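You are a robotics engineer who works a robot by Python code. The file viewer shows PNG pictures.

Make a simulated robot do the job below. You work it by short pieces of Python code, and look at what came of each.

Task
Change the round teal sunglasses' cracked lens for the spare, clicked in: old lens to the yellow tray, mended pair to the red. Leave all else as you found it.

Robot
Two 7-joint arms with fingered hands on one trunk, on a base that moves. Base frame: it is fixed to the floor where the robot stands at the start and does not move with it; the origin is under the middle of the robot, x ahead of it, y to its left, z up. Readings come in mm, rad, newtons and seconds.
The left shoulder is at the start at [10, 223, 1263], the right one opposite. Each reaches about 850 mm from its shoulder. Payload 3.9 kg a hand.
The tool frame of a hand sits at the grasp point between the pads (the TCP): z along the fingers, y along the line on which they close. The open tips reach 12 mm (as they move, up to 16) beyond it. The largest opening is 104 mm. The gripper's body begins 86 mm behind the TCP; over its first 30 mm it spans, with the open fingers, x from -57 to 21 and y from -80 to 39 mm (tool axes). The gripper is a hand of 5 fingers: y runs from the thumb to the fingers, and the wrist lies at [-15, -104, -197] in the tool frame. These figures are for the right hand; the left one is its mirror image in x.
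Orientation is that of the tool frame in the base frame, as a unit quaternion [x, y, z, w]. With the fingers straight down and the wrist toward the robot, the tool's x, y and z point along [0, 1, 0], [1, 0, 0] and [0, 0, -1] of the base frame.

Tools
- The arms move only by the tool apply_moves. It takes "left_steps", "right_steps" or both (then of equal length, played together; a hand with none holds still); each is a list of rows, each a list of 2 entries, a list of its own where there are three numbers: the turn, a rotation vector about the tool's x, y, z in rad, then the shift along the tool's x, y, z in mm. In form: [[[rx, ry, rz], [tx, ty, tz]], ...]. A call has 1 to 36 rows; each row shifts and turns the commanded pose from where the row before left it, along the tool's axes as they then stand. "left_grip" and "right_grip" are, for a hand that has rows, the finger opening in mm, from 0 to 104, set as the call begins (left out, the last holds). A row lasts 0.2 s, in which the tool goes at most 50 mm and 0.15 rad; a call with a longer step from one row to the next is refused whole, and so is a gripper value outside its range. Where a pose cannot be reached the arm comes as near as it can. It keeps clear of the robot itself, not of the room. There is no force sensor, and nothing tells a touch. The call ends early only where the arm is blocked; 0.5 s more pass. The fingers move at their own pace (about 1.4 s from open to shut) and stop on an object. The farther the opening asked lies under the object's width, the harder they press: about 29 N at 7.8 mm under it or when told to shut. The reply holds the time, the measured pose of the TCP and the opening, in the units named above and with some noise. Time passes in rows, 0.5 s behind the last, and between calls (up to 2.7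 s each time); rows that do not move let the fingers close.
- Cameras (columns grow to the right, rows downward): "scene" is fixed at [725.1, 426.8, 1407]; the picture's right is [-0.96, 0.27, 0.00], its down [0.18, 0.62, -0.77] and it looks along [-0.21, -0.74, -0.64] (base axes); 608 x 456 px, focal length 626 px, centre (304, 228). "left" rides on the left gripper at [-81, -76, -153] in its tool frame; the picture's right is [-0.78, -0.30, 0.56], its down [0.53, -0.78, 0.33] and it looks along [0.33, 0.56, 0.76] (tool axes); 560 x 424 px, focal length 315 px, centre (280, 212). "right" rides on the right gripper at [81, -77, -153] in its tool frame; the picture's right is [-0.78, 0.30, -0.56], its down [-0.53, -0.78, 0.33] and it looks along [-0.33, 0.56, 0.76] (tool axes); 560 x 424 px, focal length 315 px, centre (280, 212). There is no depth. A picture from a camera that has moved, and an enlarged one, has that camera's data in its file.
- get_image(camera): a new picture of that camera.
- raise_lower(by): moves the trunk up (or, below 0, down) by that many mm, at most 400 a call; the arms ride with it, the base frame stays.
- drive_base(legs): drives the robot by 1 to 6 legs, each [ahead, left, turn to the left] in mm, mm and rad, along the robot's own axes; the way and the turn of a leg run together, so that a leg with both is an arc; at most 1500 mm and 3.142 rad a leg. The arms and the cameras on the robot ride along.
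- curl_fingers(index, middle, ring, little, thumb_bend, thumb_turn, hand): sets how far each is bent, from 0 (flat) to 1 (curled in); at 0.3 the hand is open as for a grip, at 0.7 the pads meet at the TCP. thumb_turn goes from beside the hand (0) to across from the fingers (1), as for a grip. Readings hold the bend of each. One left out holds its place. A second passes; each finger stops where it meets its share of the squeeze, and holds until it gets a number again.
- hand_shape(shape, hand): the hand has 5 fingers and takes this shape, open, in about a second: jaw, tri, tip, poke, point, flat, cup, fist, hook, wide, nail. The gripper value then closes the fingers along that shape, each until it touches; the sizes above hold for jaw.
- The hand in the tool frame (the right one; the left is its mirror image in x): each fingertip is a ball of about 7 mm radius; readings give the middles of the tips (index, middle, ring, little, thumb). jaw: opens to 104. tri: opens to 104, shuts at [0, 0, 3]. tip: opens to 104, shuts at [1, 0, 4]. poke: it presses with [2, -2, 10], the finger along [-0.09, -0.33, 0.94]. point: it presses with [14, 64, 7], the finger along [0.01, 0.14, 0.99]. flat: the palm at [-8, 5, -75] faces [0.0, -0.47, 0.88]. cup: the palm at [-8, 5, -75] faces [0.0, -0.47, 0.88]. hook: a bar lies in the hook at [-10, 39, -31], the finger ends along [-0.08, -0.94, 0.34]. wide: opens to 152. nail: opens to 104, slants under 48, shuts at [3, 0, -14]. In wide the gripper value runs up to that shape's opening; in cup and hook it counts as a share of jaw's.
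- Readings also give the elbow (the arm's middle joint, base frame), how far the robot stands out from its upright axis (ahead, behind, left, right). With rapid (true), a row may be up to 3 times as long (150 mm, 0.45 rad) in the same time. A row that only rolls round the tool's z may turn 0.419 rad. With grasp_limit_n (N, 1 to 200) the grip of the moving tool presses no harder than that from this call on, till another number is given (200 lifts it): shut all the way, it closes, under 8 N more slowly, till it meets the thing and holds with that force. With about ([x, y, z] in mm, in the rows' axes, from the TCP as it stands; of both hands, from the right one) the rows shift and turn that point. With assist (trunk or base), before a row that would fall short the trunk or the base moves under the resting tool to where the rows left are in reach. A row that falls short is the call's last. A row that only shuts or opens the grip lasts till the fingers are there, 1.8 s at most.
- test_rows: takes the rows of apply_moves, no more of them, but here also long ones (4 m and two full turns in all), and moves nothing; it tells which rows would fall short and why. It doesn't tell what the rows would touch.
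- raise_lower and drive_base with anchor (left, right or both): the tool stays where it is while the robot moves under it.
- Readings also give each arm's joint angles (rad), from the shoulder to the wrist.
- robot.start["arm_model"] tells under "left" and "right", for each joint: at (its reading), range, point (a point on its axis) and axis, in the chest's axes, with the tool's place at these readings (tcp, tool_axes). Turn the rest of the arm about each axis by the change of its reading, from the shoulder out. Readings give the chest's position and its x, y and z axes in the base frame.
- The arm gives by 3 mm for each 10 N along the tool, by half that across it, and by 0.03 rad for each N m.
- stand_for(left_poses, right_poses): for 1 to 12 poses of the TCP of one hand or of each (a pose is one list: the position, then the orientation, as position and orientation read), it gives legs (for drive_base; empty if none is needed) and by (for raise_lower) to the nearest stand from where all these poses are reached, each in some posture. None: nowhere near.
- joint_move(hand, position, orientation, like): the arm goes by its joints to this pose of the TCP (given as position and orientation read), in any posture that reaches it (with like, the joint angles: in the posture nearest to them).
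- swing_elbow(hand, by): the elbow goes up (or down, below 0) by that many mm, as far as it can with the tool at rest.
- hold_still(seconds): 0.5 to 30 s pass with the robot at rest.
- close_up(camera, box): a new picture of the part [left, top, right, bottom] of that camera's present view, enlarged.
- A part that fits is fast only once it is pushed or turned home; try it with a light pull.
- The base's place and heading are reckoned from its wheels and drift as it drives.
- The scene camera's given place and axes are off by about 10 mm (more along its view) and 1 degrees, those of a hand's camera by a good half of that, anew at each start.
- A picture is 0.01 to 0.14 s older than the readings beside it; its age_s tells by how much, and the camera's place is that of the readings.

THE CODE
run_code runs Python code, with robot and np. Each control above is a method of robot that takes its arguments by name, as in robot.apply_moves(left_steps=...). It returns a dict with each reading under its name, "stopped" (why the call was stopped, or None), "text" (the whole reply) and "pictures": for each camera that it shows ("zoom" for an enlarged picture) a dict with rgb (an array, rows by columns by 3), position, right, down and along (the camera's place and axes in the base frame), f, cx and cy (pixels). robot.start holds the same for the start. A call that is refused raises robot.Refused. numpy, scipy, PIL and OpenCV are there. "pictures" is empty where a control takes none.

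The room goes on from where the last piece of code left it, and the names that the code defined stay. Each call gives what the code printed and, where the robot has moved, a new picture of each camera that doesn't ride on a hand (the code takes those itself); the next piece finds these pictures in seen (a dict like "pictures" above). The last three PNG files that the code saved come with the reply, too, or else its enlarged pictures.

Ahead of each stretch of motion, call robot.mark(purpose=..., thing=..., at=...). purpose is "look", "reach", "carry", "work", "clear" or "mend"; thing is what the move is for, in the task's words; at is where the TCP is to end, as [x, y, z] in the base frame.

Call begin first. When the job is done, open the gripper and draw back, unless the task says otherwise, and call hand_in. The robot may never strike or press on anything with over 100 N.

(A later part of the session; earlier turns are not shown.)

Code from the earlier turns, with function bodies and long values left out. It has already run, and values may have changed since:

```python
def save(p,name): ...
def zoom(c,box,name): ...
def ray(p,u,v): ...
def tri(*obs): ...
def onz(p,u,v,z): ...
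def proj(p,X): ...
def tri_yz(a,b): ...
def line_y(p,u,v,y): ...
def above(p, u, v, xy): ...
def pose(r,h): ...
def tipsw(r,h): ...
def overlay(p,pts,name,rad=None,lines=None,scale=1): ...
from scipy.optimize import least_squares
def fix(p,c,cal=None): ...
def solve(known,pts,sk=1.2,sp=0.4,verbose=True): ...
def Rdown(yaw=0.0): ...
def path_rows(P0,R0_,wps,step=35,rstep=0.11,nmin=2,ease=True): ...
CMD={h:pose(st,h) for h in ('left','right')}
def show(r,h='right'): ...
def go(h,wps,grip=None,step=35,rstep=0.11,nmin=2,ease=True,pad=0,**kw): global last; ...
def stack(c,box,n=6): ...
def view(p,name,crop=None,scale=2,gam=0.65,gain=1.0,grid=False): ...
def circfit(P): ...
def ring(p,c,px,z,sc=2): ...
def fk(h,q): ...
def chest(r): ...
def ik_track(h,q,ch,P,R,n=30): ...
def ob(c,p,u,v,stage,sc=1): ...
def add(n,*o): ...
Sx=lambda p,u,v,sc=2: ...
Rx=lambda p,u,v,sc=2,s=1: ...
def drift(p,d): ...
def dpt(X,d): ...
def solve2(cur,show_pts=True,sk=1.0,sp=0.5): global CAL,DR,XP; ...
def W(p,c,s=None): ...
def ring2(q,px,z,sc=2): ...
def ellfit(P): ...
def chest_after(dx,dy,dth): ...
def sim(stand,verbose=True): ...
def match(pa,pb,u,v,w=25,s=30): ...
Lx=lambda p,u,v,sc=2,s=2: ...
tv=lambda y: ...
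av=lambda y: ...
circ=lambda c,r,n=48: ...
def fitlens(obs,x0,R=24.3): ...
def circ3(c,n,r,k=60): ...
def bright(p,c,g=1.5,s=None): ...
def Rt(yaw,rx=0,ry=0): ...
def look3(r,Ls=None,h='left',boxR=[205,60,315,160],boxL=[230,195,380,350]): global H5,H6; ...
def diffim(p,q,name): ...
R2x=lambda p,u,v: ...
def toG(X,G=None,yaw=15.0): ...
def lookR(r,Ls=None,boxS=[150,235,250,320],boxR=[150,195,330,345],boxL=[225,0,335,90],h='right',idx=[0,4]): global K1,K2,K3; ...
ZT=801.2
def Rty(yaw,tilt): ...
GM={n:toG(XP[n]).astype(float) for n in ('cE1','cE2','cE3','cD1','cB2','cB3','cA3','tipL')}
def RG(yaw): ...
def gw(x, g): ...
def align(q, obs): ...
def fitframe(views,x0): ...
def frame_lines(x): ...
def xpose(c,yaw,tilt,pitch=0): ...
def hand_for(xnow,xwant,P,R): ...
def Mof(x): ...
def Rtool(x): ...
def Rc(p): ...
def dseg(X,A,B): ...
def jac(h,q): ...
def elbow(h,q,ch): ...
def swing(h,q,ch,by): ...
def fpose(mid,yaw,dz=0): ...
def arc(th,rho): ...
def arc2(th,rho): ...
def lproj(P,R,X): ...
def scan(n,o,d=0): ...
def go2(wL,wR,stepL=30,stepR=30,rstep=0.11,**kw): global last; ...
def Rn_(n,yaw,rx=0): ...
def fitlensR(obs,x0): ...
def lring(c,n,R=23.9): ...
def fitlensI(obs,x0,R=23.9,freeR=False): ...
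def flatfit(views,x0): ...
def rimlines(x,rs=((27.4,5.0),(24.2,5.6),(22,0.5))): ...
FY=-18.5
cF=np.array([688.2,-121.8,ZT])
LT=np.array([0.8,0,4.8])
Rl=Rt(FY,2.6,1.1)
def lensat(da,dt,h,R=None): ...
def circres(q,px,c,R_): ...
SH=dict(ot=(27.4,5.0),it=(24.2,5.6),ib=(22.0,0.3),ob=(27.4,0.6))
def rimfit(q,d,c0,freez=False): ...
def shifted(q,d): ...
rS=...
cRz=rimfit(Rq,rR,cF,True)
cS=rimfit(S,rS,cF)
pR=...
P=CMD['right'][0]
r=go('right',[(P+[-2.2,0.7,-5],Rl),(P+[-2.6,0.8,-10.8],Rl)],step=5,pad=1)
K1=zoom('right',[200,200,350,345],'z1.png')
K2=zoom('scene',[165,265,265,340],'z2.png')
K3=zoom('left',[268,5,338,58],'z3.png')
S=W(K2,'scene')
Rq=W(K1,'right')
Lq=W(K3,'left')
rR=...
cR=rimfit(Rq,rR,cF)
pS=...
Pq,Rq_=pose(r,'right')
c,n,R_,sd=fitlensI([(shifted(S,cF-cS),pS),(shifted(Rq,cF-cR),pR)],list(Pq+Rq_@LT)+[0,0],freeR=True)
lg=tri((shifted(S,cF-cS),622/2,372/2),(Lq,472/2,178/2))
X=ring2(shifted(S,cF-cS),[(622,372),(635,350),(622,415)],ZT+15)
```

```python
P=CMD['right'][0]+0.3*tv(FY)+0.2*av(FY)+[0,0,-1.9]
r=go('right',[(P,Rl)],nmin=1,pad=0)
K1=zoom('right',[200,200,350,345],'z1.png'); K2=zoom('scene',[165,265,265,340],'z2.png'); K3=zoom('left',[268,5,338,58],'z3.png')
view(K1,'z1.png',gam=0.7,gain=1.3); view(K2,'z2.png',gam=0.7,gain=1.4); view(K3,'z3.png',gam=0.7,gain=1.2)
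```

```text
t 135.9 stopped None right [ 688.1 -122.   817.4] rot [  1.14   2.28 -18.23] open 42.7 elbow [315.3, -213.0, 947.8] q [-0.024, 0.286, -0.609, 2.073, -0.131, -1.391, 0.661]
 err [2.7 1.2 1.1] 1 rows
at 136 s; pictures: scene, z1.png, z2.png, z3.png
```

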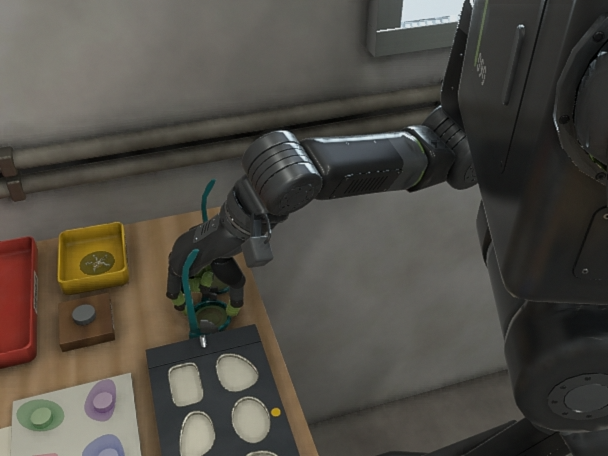

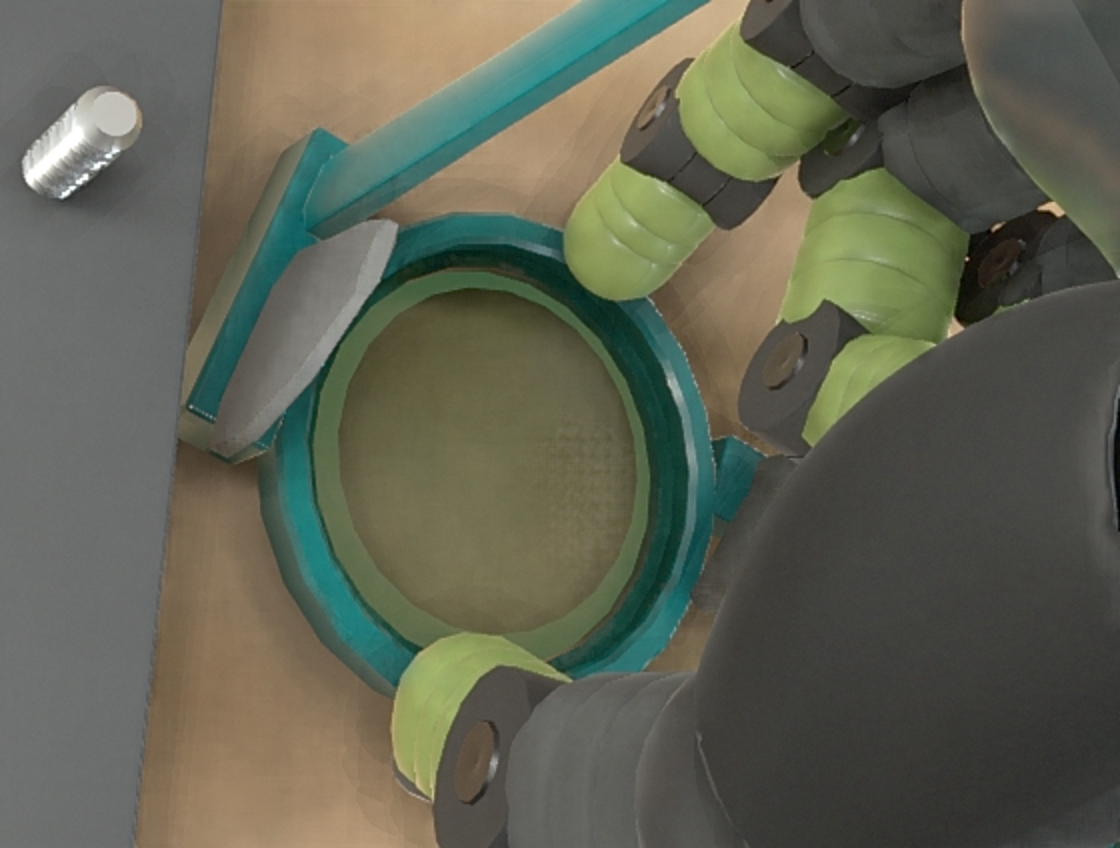

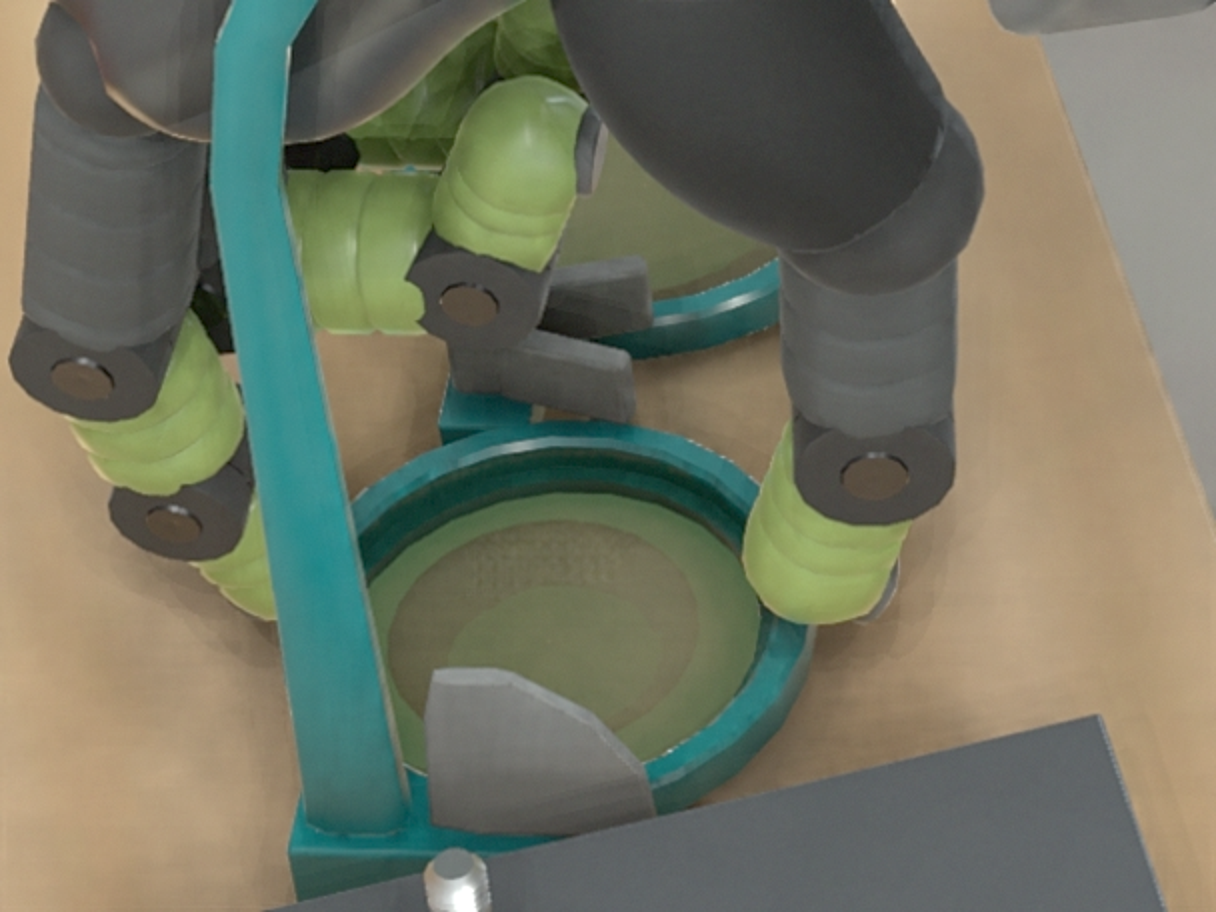

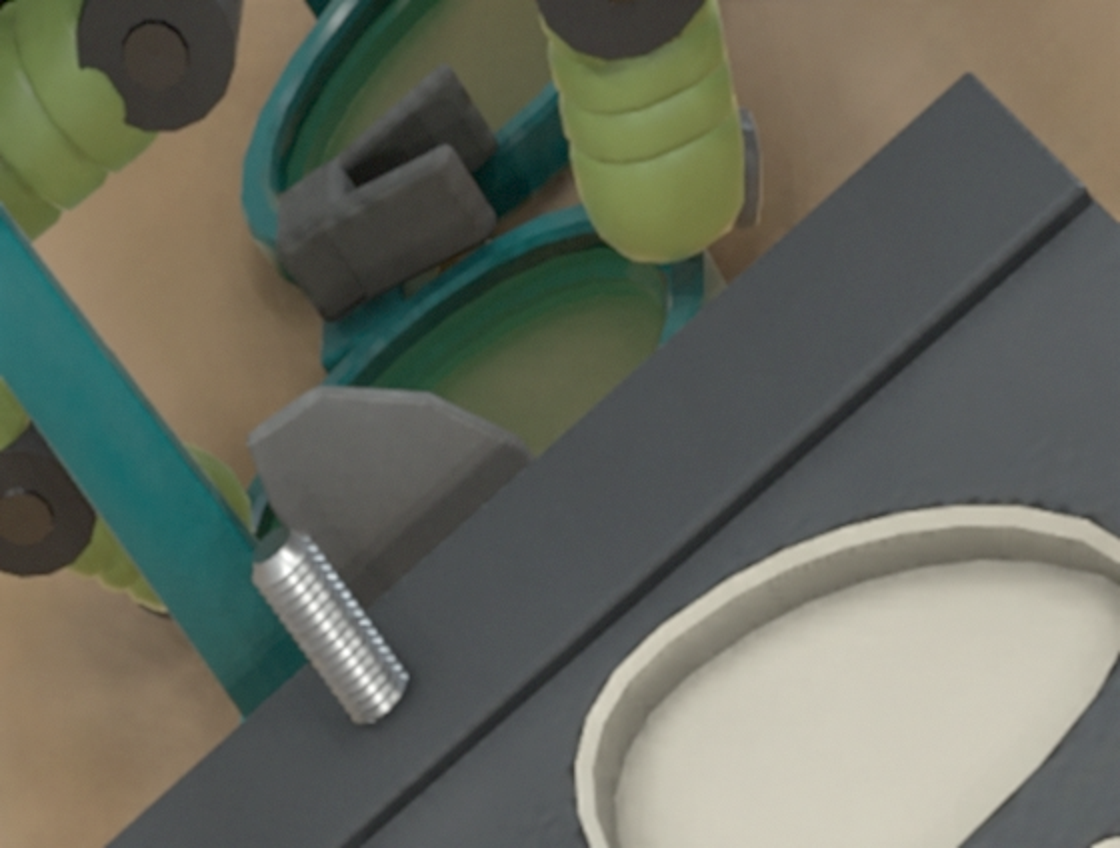

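```python
robot.mark(purpose='reach',thing='spare lens (to press it in)',at=[688,-122,822])
P=CMD['right'][0]
r=go('right',[(P+[0,0,22],Rl)],grip=50,step=10)
r=robot.hand_shape(shape='poke',hand='right'); last=r; print(r['right_fingertips'])
K1=zoom('right',[200,200,350,345],'z1.png'); K2=zoom('scene',[165,265,265,340],'z2.png'); K3=zoom('left',[268,5,338,58],'z3.png')
T=tipsw(r,'right')[[0]]; print(T)
overlay(bright(K1,'right',1.3),T,'z1.png',7,scale=2); overlay(bright(K2,'scene',1.4),T,'z2.png',7,scale=2); view(K3,'z3.png',gam=0.7,gain=1.2)
KU=K2
```

```text
t 137.3 stopped None right [ 687.1 -122.7  838.7] rot [  1.22   2.52 -18.23] open 50.8 elbow [319.3, -210.7, 945.1] q [-0.005, 0.279, -0.6, 2.128, -0.113, -1.464, 0.642]
 err [1.7 0.5 0.4] 3 rows
[[2.4, 3.1, 3.7], [-9.9, -4.0, -46.2], [-24.9, -7.2, -51.0], [-38.5, -9.3, -54.6], [11.3, 1.1, -37.6]]
[[ 690.13911505 -121.18994707  834.78602368]]
at 139 s; pictures: scene, z1.png, z2.png, z3.png
```

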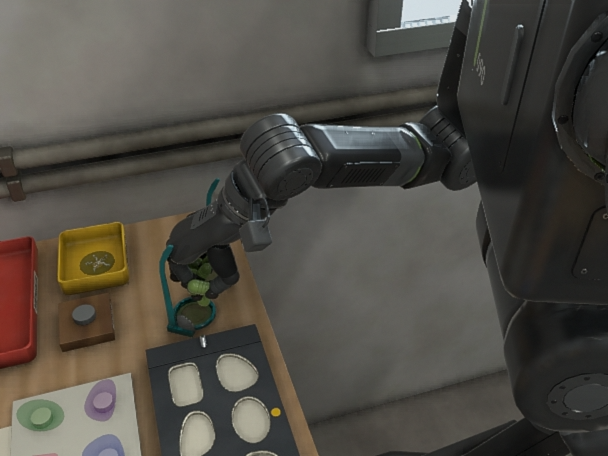

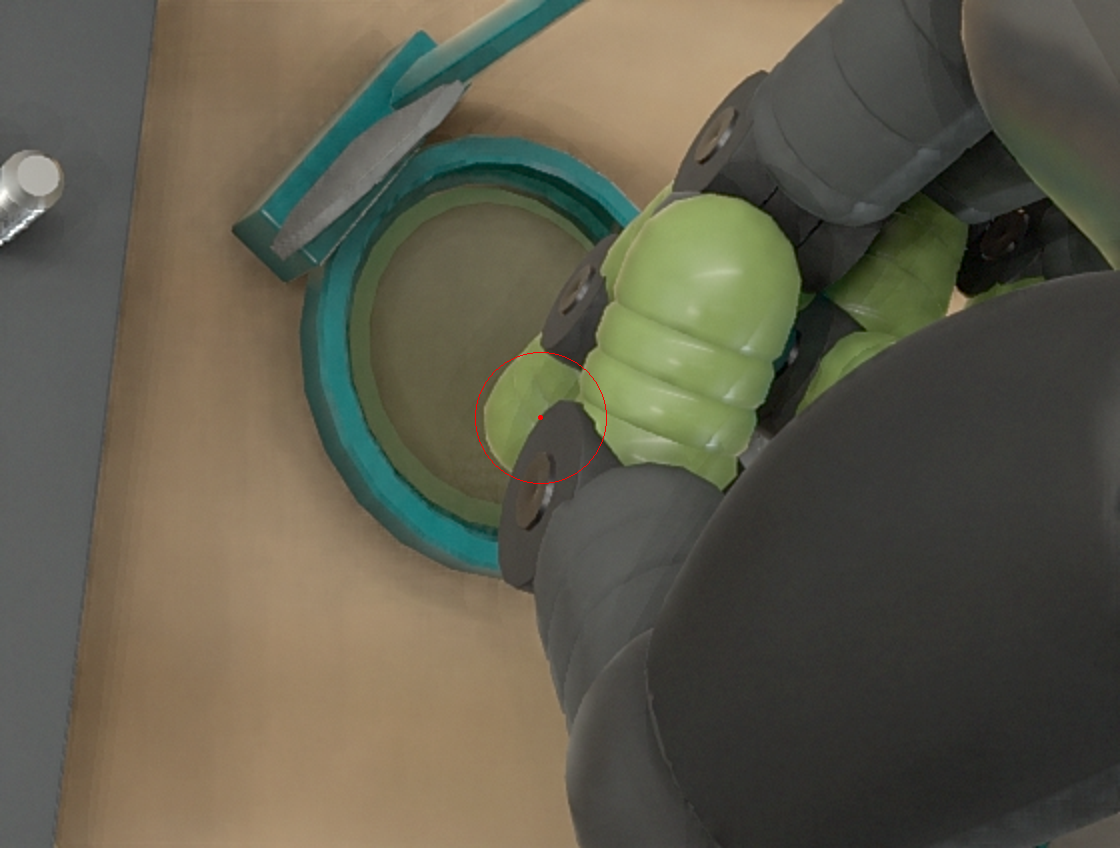

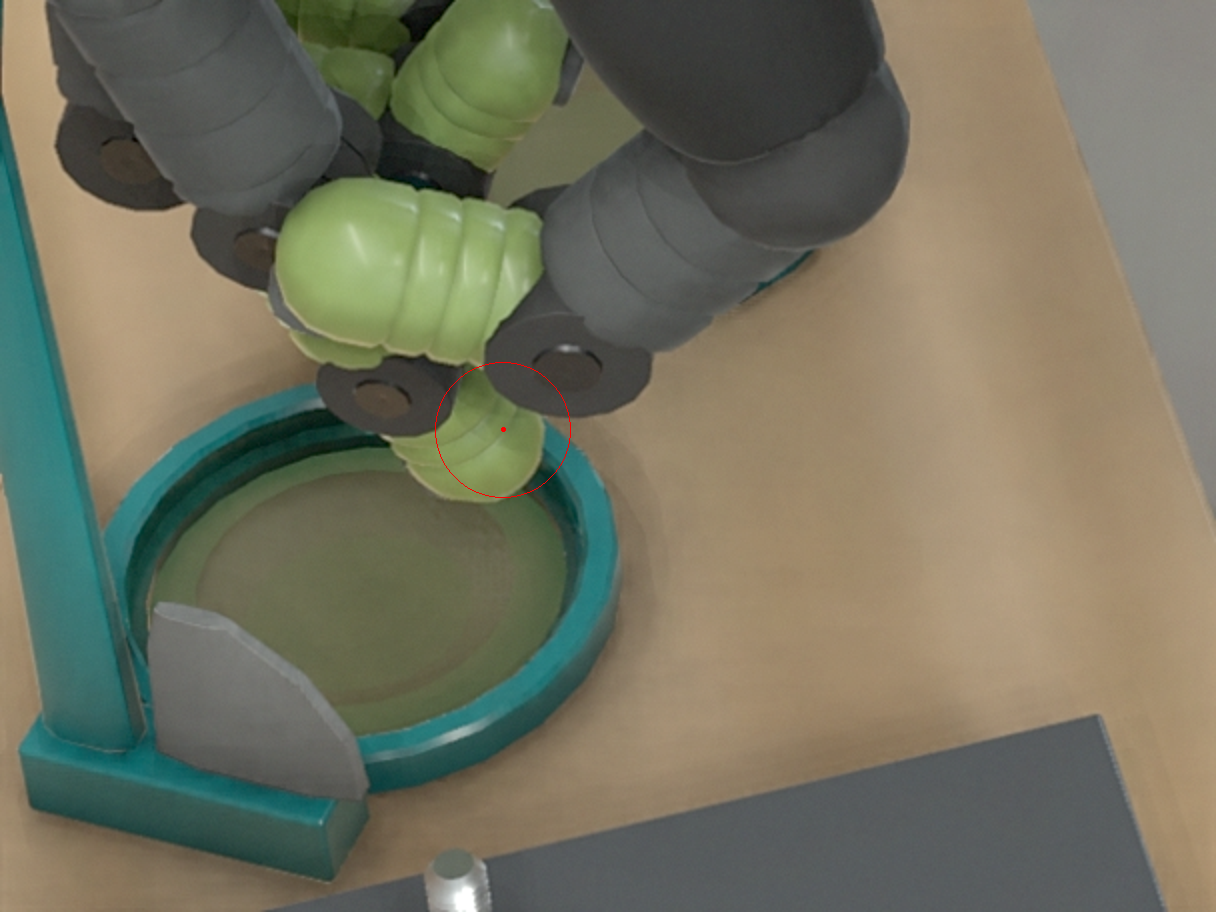

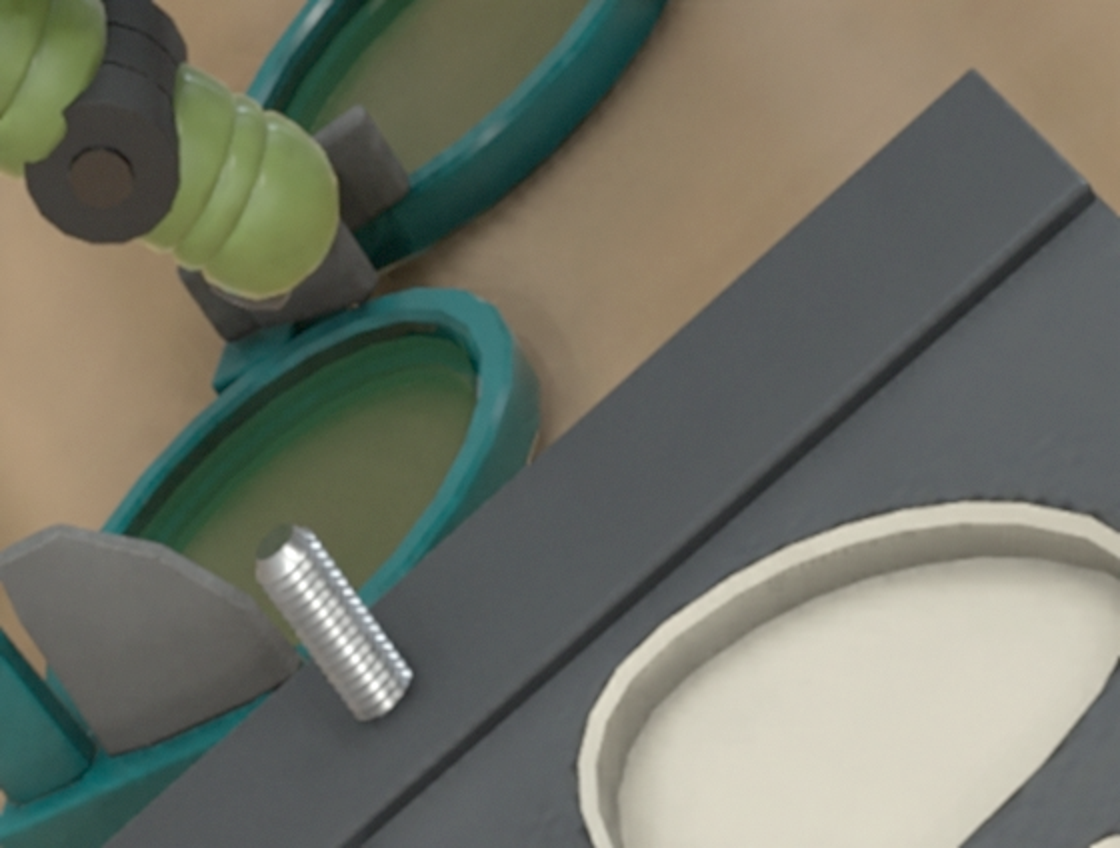

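```python
S=W(K2,'scene'); Rq=W(K1,'right')
dS=dict(Lo_p1=(22,757),Lo_p0=(29,806),Lo_m1=(326,830),Lo_m0=(331,881),Li_m0=(369,815))
dR=dict(Lo_p1=(422,31),Lo_m1=(262,208),Lo_m0=(233,230),Li_m0=(286,281))
xs=flatfit([(S,dS)],[705,-120,-33]); xr=flatfit([(Rq,dR)],[705,-120,-33])
rS=dict(ot=[(130,490),(200,430),(290,390),(590,470),(615,540)],ib=[(165,560),(220,495),(290,458),(370,446),(540,510),(566,570)],it=[(540,660),(480,705),(400,733)],ob=[(618,600),(585,680),(510,745),(420,783)])
cS=rimfit(S,rS,xs[:3])
K5=zoom('scene',[135,165,295,345],'z2.png'); overlay(bright(K5,'scene',1.4),[gw(xs,GM['tipL']),gw(xs,GM['tipR'])],'z2.png',lines=rimlines(xs),scale=2)
Pq,Rq_=pose(r,'right')
for g in ([30.4,-4,146],[32,15,105],[30,0,32],[-99.8,-4,146],[-101,15,105]): print(g,'in tool',(Rq_.T@(gw(xs,np.array(g))-Pq)).round(1))
print(r['text'][:1500])
```

```text
[ 707.9 -133.1  -31.8] [-0.2 -0.5  0.4  0.6 -0.3 -0.7  0.3  0.1 -0.2  0.5]
[ 707.1 -134.4  -32.8] [ 0.1 -0.1  0.1  0.2 -0.   0.1 -0.2 -0.2]
[ 706.98 -133.1 ] [ 0.7  0.6  0.7  0.   0.1  0.5  0.7  0.7  0.3 -0.1 -0.1  0.9  0.9  0.5
  0.2  0.5  0.4  0.4]
[30.4, -4, 146] in tool [  28.5   21.6 -109.4]
[32, 15, 105] in tool [ 25.2  42.3 -69.4]
[30, 0, 32] in tool [25.8 30.8  4.3]
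[-99.8, -4, 146] in tool [ -98.    -8.9 -109.5]
[-101, 15, 105] in tool [-104.1   11.2  -69.5]
t: 138.9
left_position: [762.0, 294.7, 896.8]
left_orientation: [0.998, 0.021, -0.003, 0.052]
left_opening: 40.5
left_shape: tri
left_bend: [0.53, 0.54, 0.95, 0.96, 0.55, 1.0]
left_fingertips: [[-8.3, 28.9, 4.5], [8.9, 28.0, 4.5], [25.6, -7.7, -55.8], [36.3, -8.5, -61.2], [-0.4, -28.5, 2.9]]
left_joint angles: [-0.159, 1.628, -0.539, 2.033, 2.272, -0.506, -1.431]
left_elbow: [612.8, 590.4, 1269.3]
right_position: [686.6, -122.6, 838.6]
right_orientation: [0.81, 0.586, -0.009, -0.023]
right_opening: 0.0
right_shape: poke
right_bend: [0.7, 0.92, 0.92, 0.91, 1.0, 0.94]
right_fingertips: [[2.4, 3.1, 3.7], [-9.9, -4.0, -46.2], [-24.9, -7.2, -51.0], [-38.5, -9.3, -54.6], [11.3, 1.1, -37.6]]
right_joint angles: [-0.005, 0.279, -0.6, 2.128, -0.115, -1.464, 0.642]
right_elbow: [319.3, -210.7, 945.1]
trunk travel left (down, up): [-377.0, 14.0]
robot x, y, heading: [396.2, 82.8, -0.338]
stands out: [387.0, 313.0, 618.0, 372.0]
chest position: [369.3, 93.7, 1263.0]
chest axes: [[0.9423, -0.3348, -0.0005], [0.3348, 0.9423, -0.0015], [0.001, 0.0013, 1.0]]
at 139 s; pictures: z2.png
```

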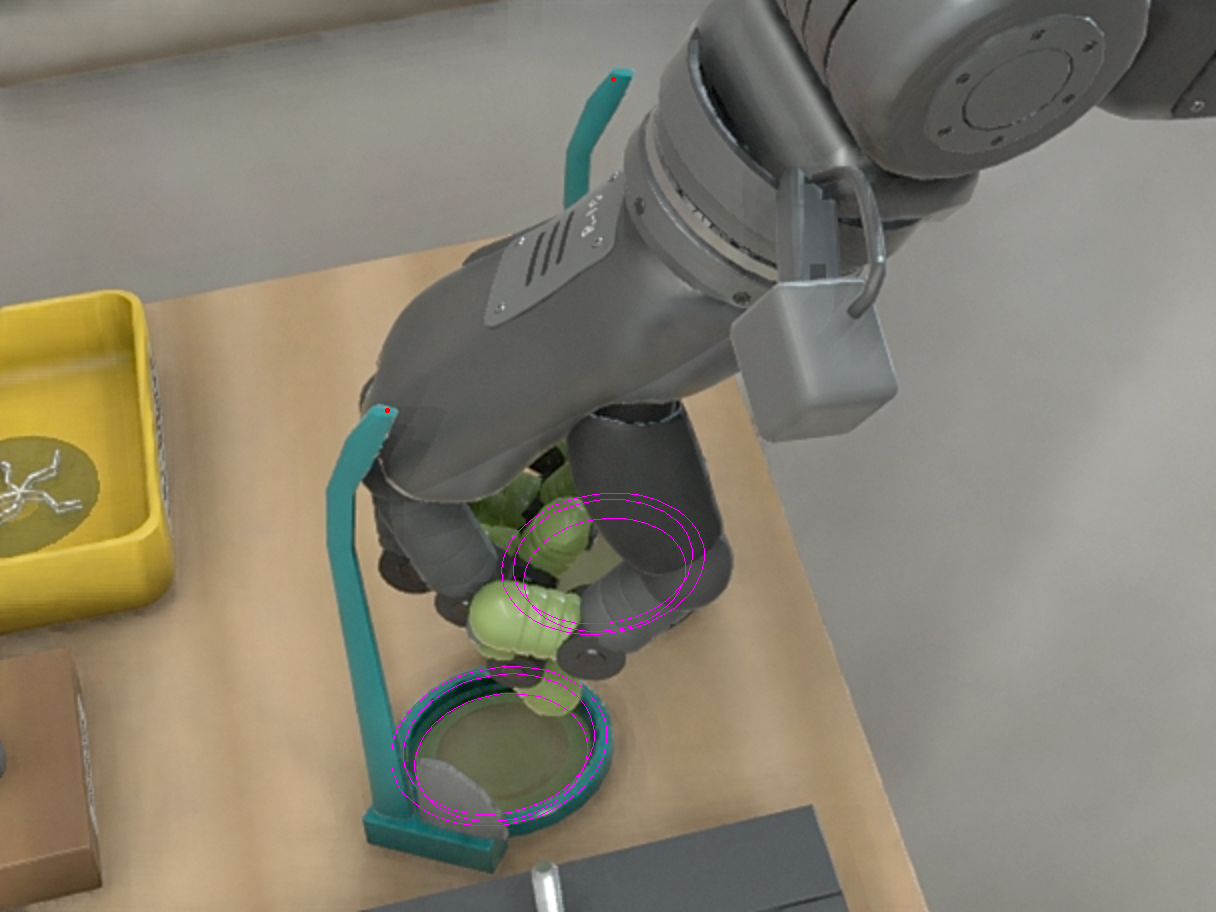

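```python
FY=-32.2; cF=np.array([707.0,-133.3,ZT]); Rk=Rt(FY,0,4); TB=np.array([2.4,4.0,3.7])
def tipat(h,da=0,dt=0): return (cF+da*av(FY)+dt*tv(FY)+[0,0,h]-Rk@TB-np.array([1.5,0.7,0]),Rk)
robot.mark(purpose='reach',thing='spare lens (to press it in)',at=tipat(12)[0].round(0).tolist())
r=go('right',[tipat(30,-3,-3),tipat(13.5)],step=9,rstep=0.07,pad=1,grasp_limit_n=200)
print(r['right_fingertips'][0],r['right_bend'])
BS=[150,265,250,340]; BR=[190,190,340,335]; BL=[250,10,320,63]
def lookP():
    global K1,K2,K3
    K1=zoom('right',BR,'z1.png'); K2=zoom('scene',BS,'z2.png'); K3=zoom('left',BL,'z3.png')
    T=tipsw(last,'right')[[0]]; print('tip',(T[0]-cF).round(1))
    overlay(bright(K1,'right',1.3),T,'z1.png',7,scale=2); overlay(bright(K2,'scene',1.4),T,'z2.png',7,scale=2); view(K3,'z3.png',gam=0.7,gain=1.3)
lookP(); KU=(K1,K2,K3)
```

```text
t 140.7 stopped None right [ 702.3 -133.   817.2] rot [  3.53  -1.4  -32.19] open 0.0 elbow [318.7, -179.4, 938.1] q [-0.052, 0.192, -0.564, 2.037, -0.293, -1.395, 0.833]
 err [ 1.6  1.1 -1. ] 8 rows
[3.0, -0.6, 3.0] [0.71, 0.93, 0.95, 0.96, 1.0, 1.0]
tip [-3.5  3.3 13.2]
at 141 s; pictures: scene, z1.png, z2.png, z3.png
```

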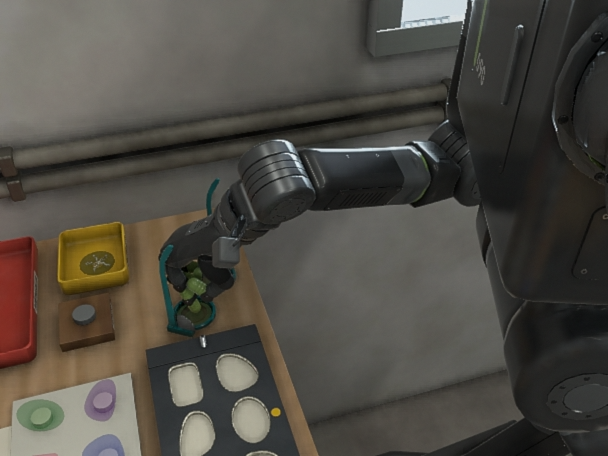

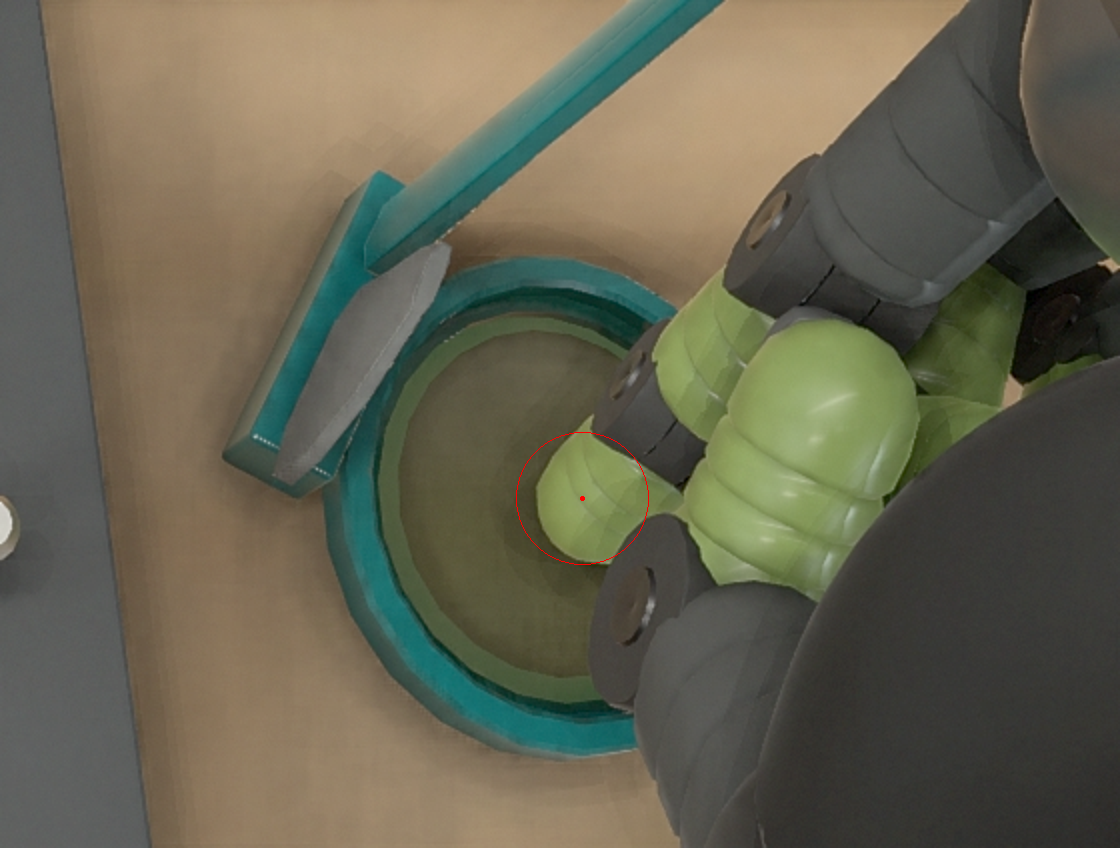

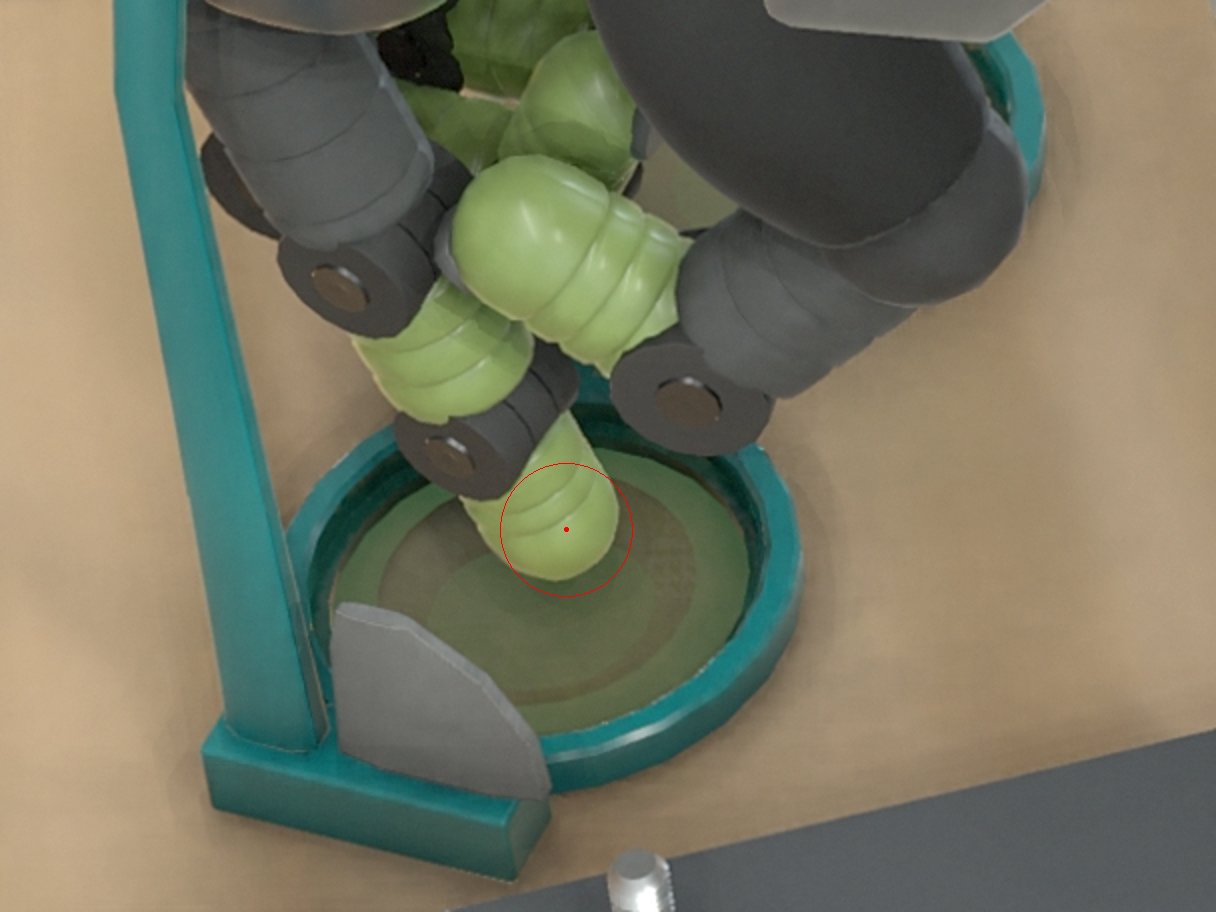

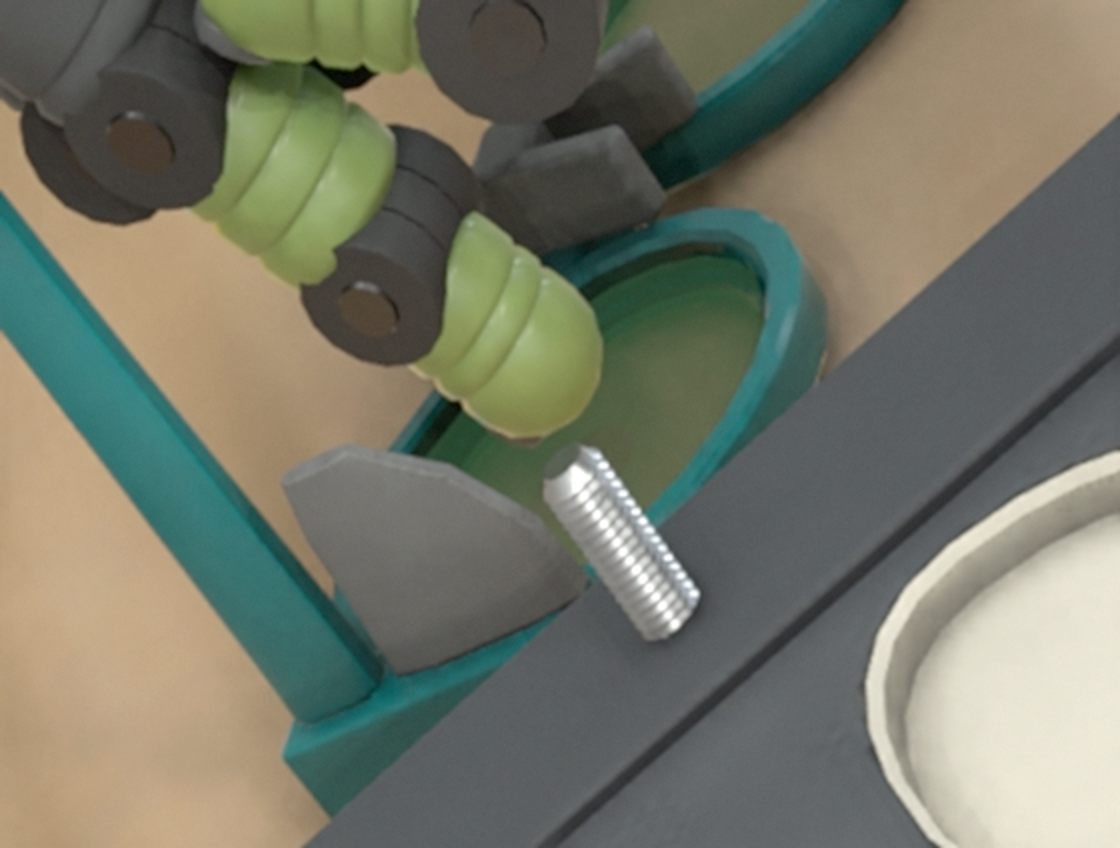

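```python
robot.mark(purpose='work',thing='spare lens (click it in)',at=[704,-134,811])
P=CMD['right'][0]+[1.8,-1.5,0]
r=go('right',[(P+[0,0,-2.5],Rk),(P+[0,0,-9],Rk)],step=2.5,pad=0)
print(r['right_fingertips'][0],r['right_bend'])
lookP()
```

```text
t 142.2 stopped None right [ 706.1 -136.   812.7] rot [  3.62  -1.64 -32.29] open 0.0 elbow [316.9, -187.4, 941.5] q [-0.044, 0.206, -0.569, 2.016, -0.288, -1.372, 0.853]
 err [ 3.6 -0.4  3.5] 5 rows
[2.5, -2.9, 1.7] [0.72, 0.93, 0.95, 0.96, 1.0, 1.0]
tip [-1.9  1.   9.9]
at 142 s; pictures: scene, z1.png, z2.png, z3.png
```

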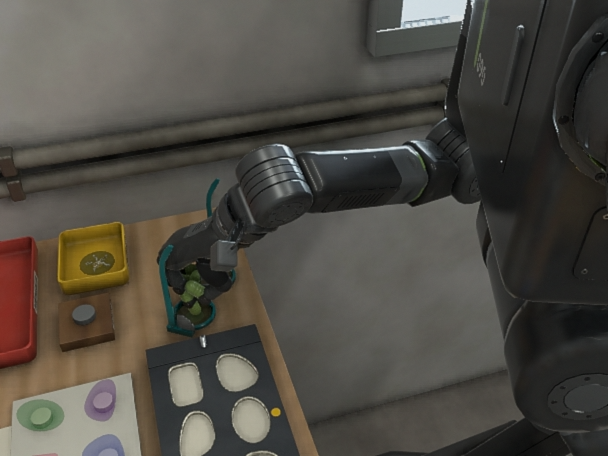

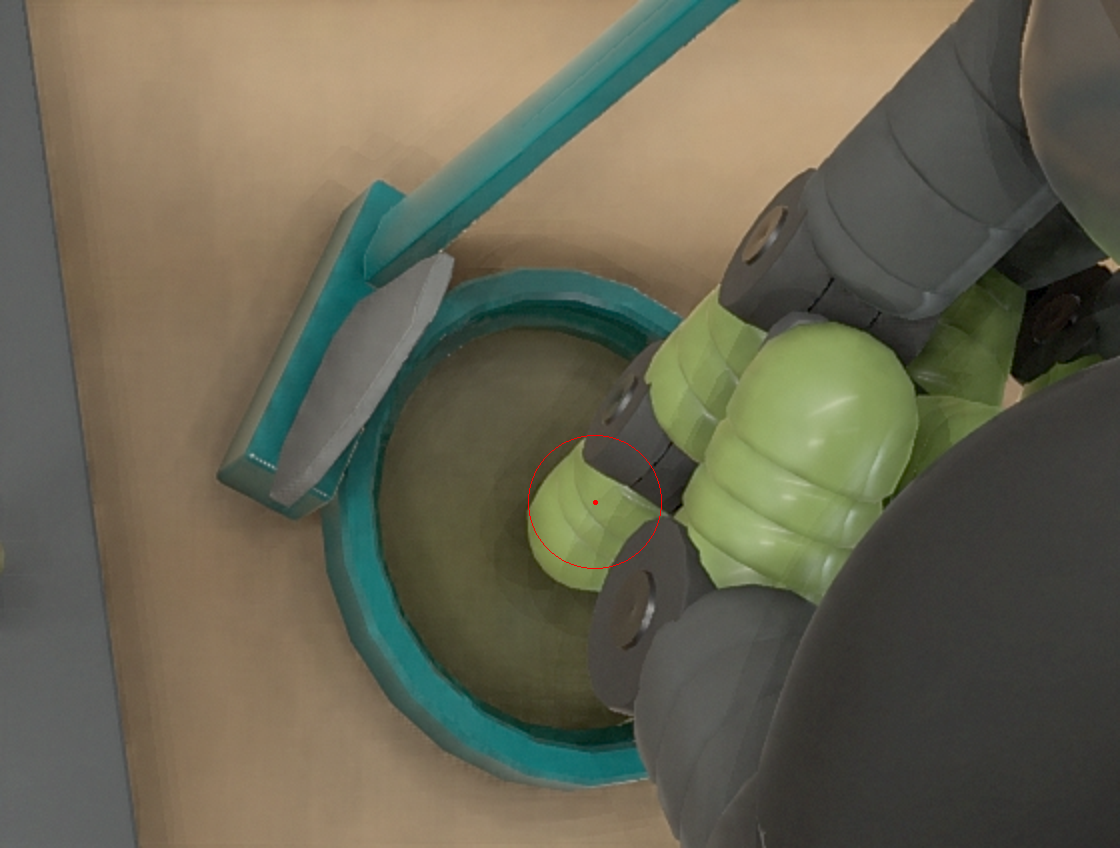

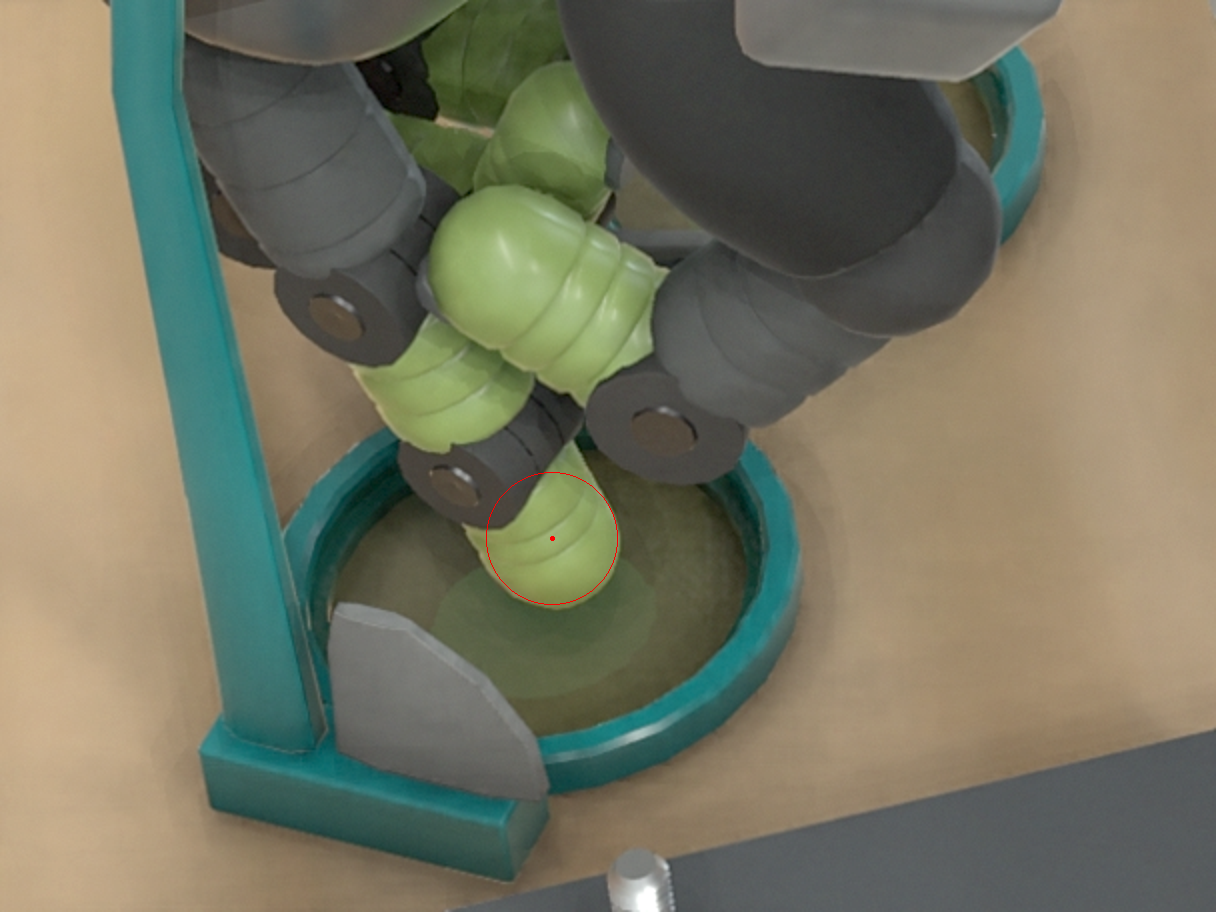

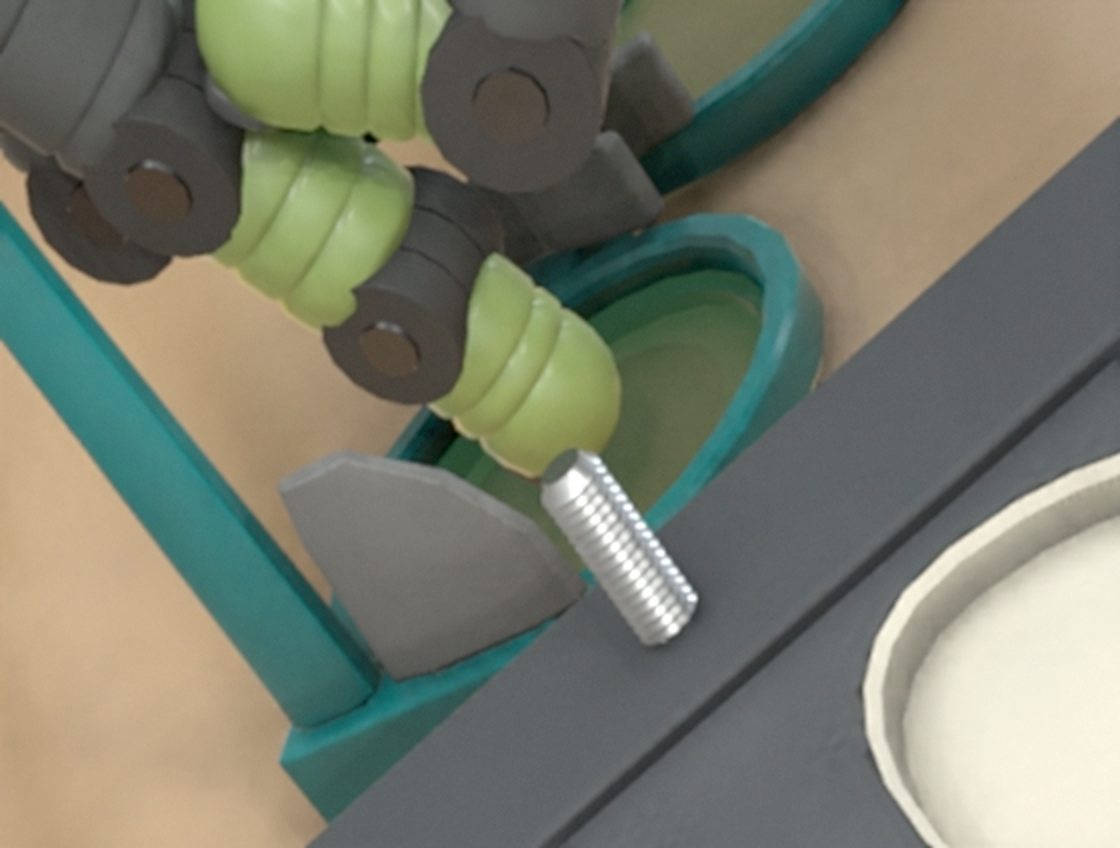

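```python
P=CMD['right'][0]
r=go('right',[(P+[-0.5,0.3,-3.5],Rk)],step=2,pad=1)
print(r['right_fingertips'][0],r['right_bend'])
lookP(); KP=(K1,K2,K3)
```

```text
t 143.3 stopped None right [ 704.3 -135.   812.8] rot [  3.86  -1.73 -32.29] open 0.0 elbow [315.0, -185.4, 942.2] q [-0.045, 0.206, -0.569, 2.014, -0.29, -1.367, 0.857]
 err [2.3 0.3 7.1] 4 rows
[3.6, -2.1, 1.9] [0.71, 0.93, 0.95, 0.96, 1.0, 1.0]
tip [-2.5  2.6  9.9]
at 143 s; pictures: scene, z1.png, z2.png, z3.png
```

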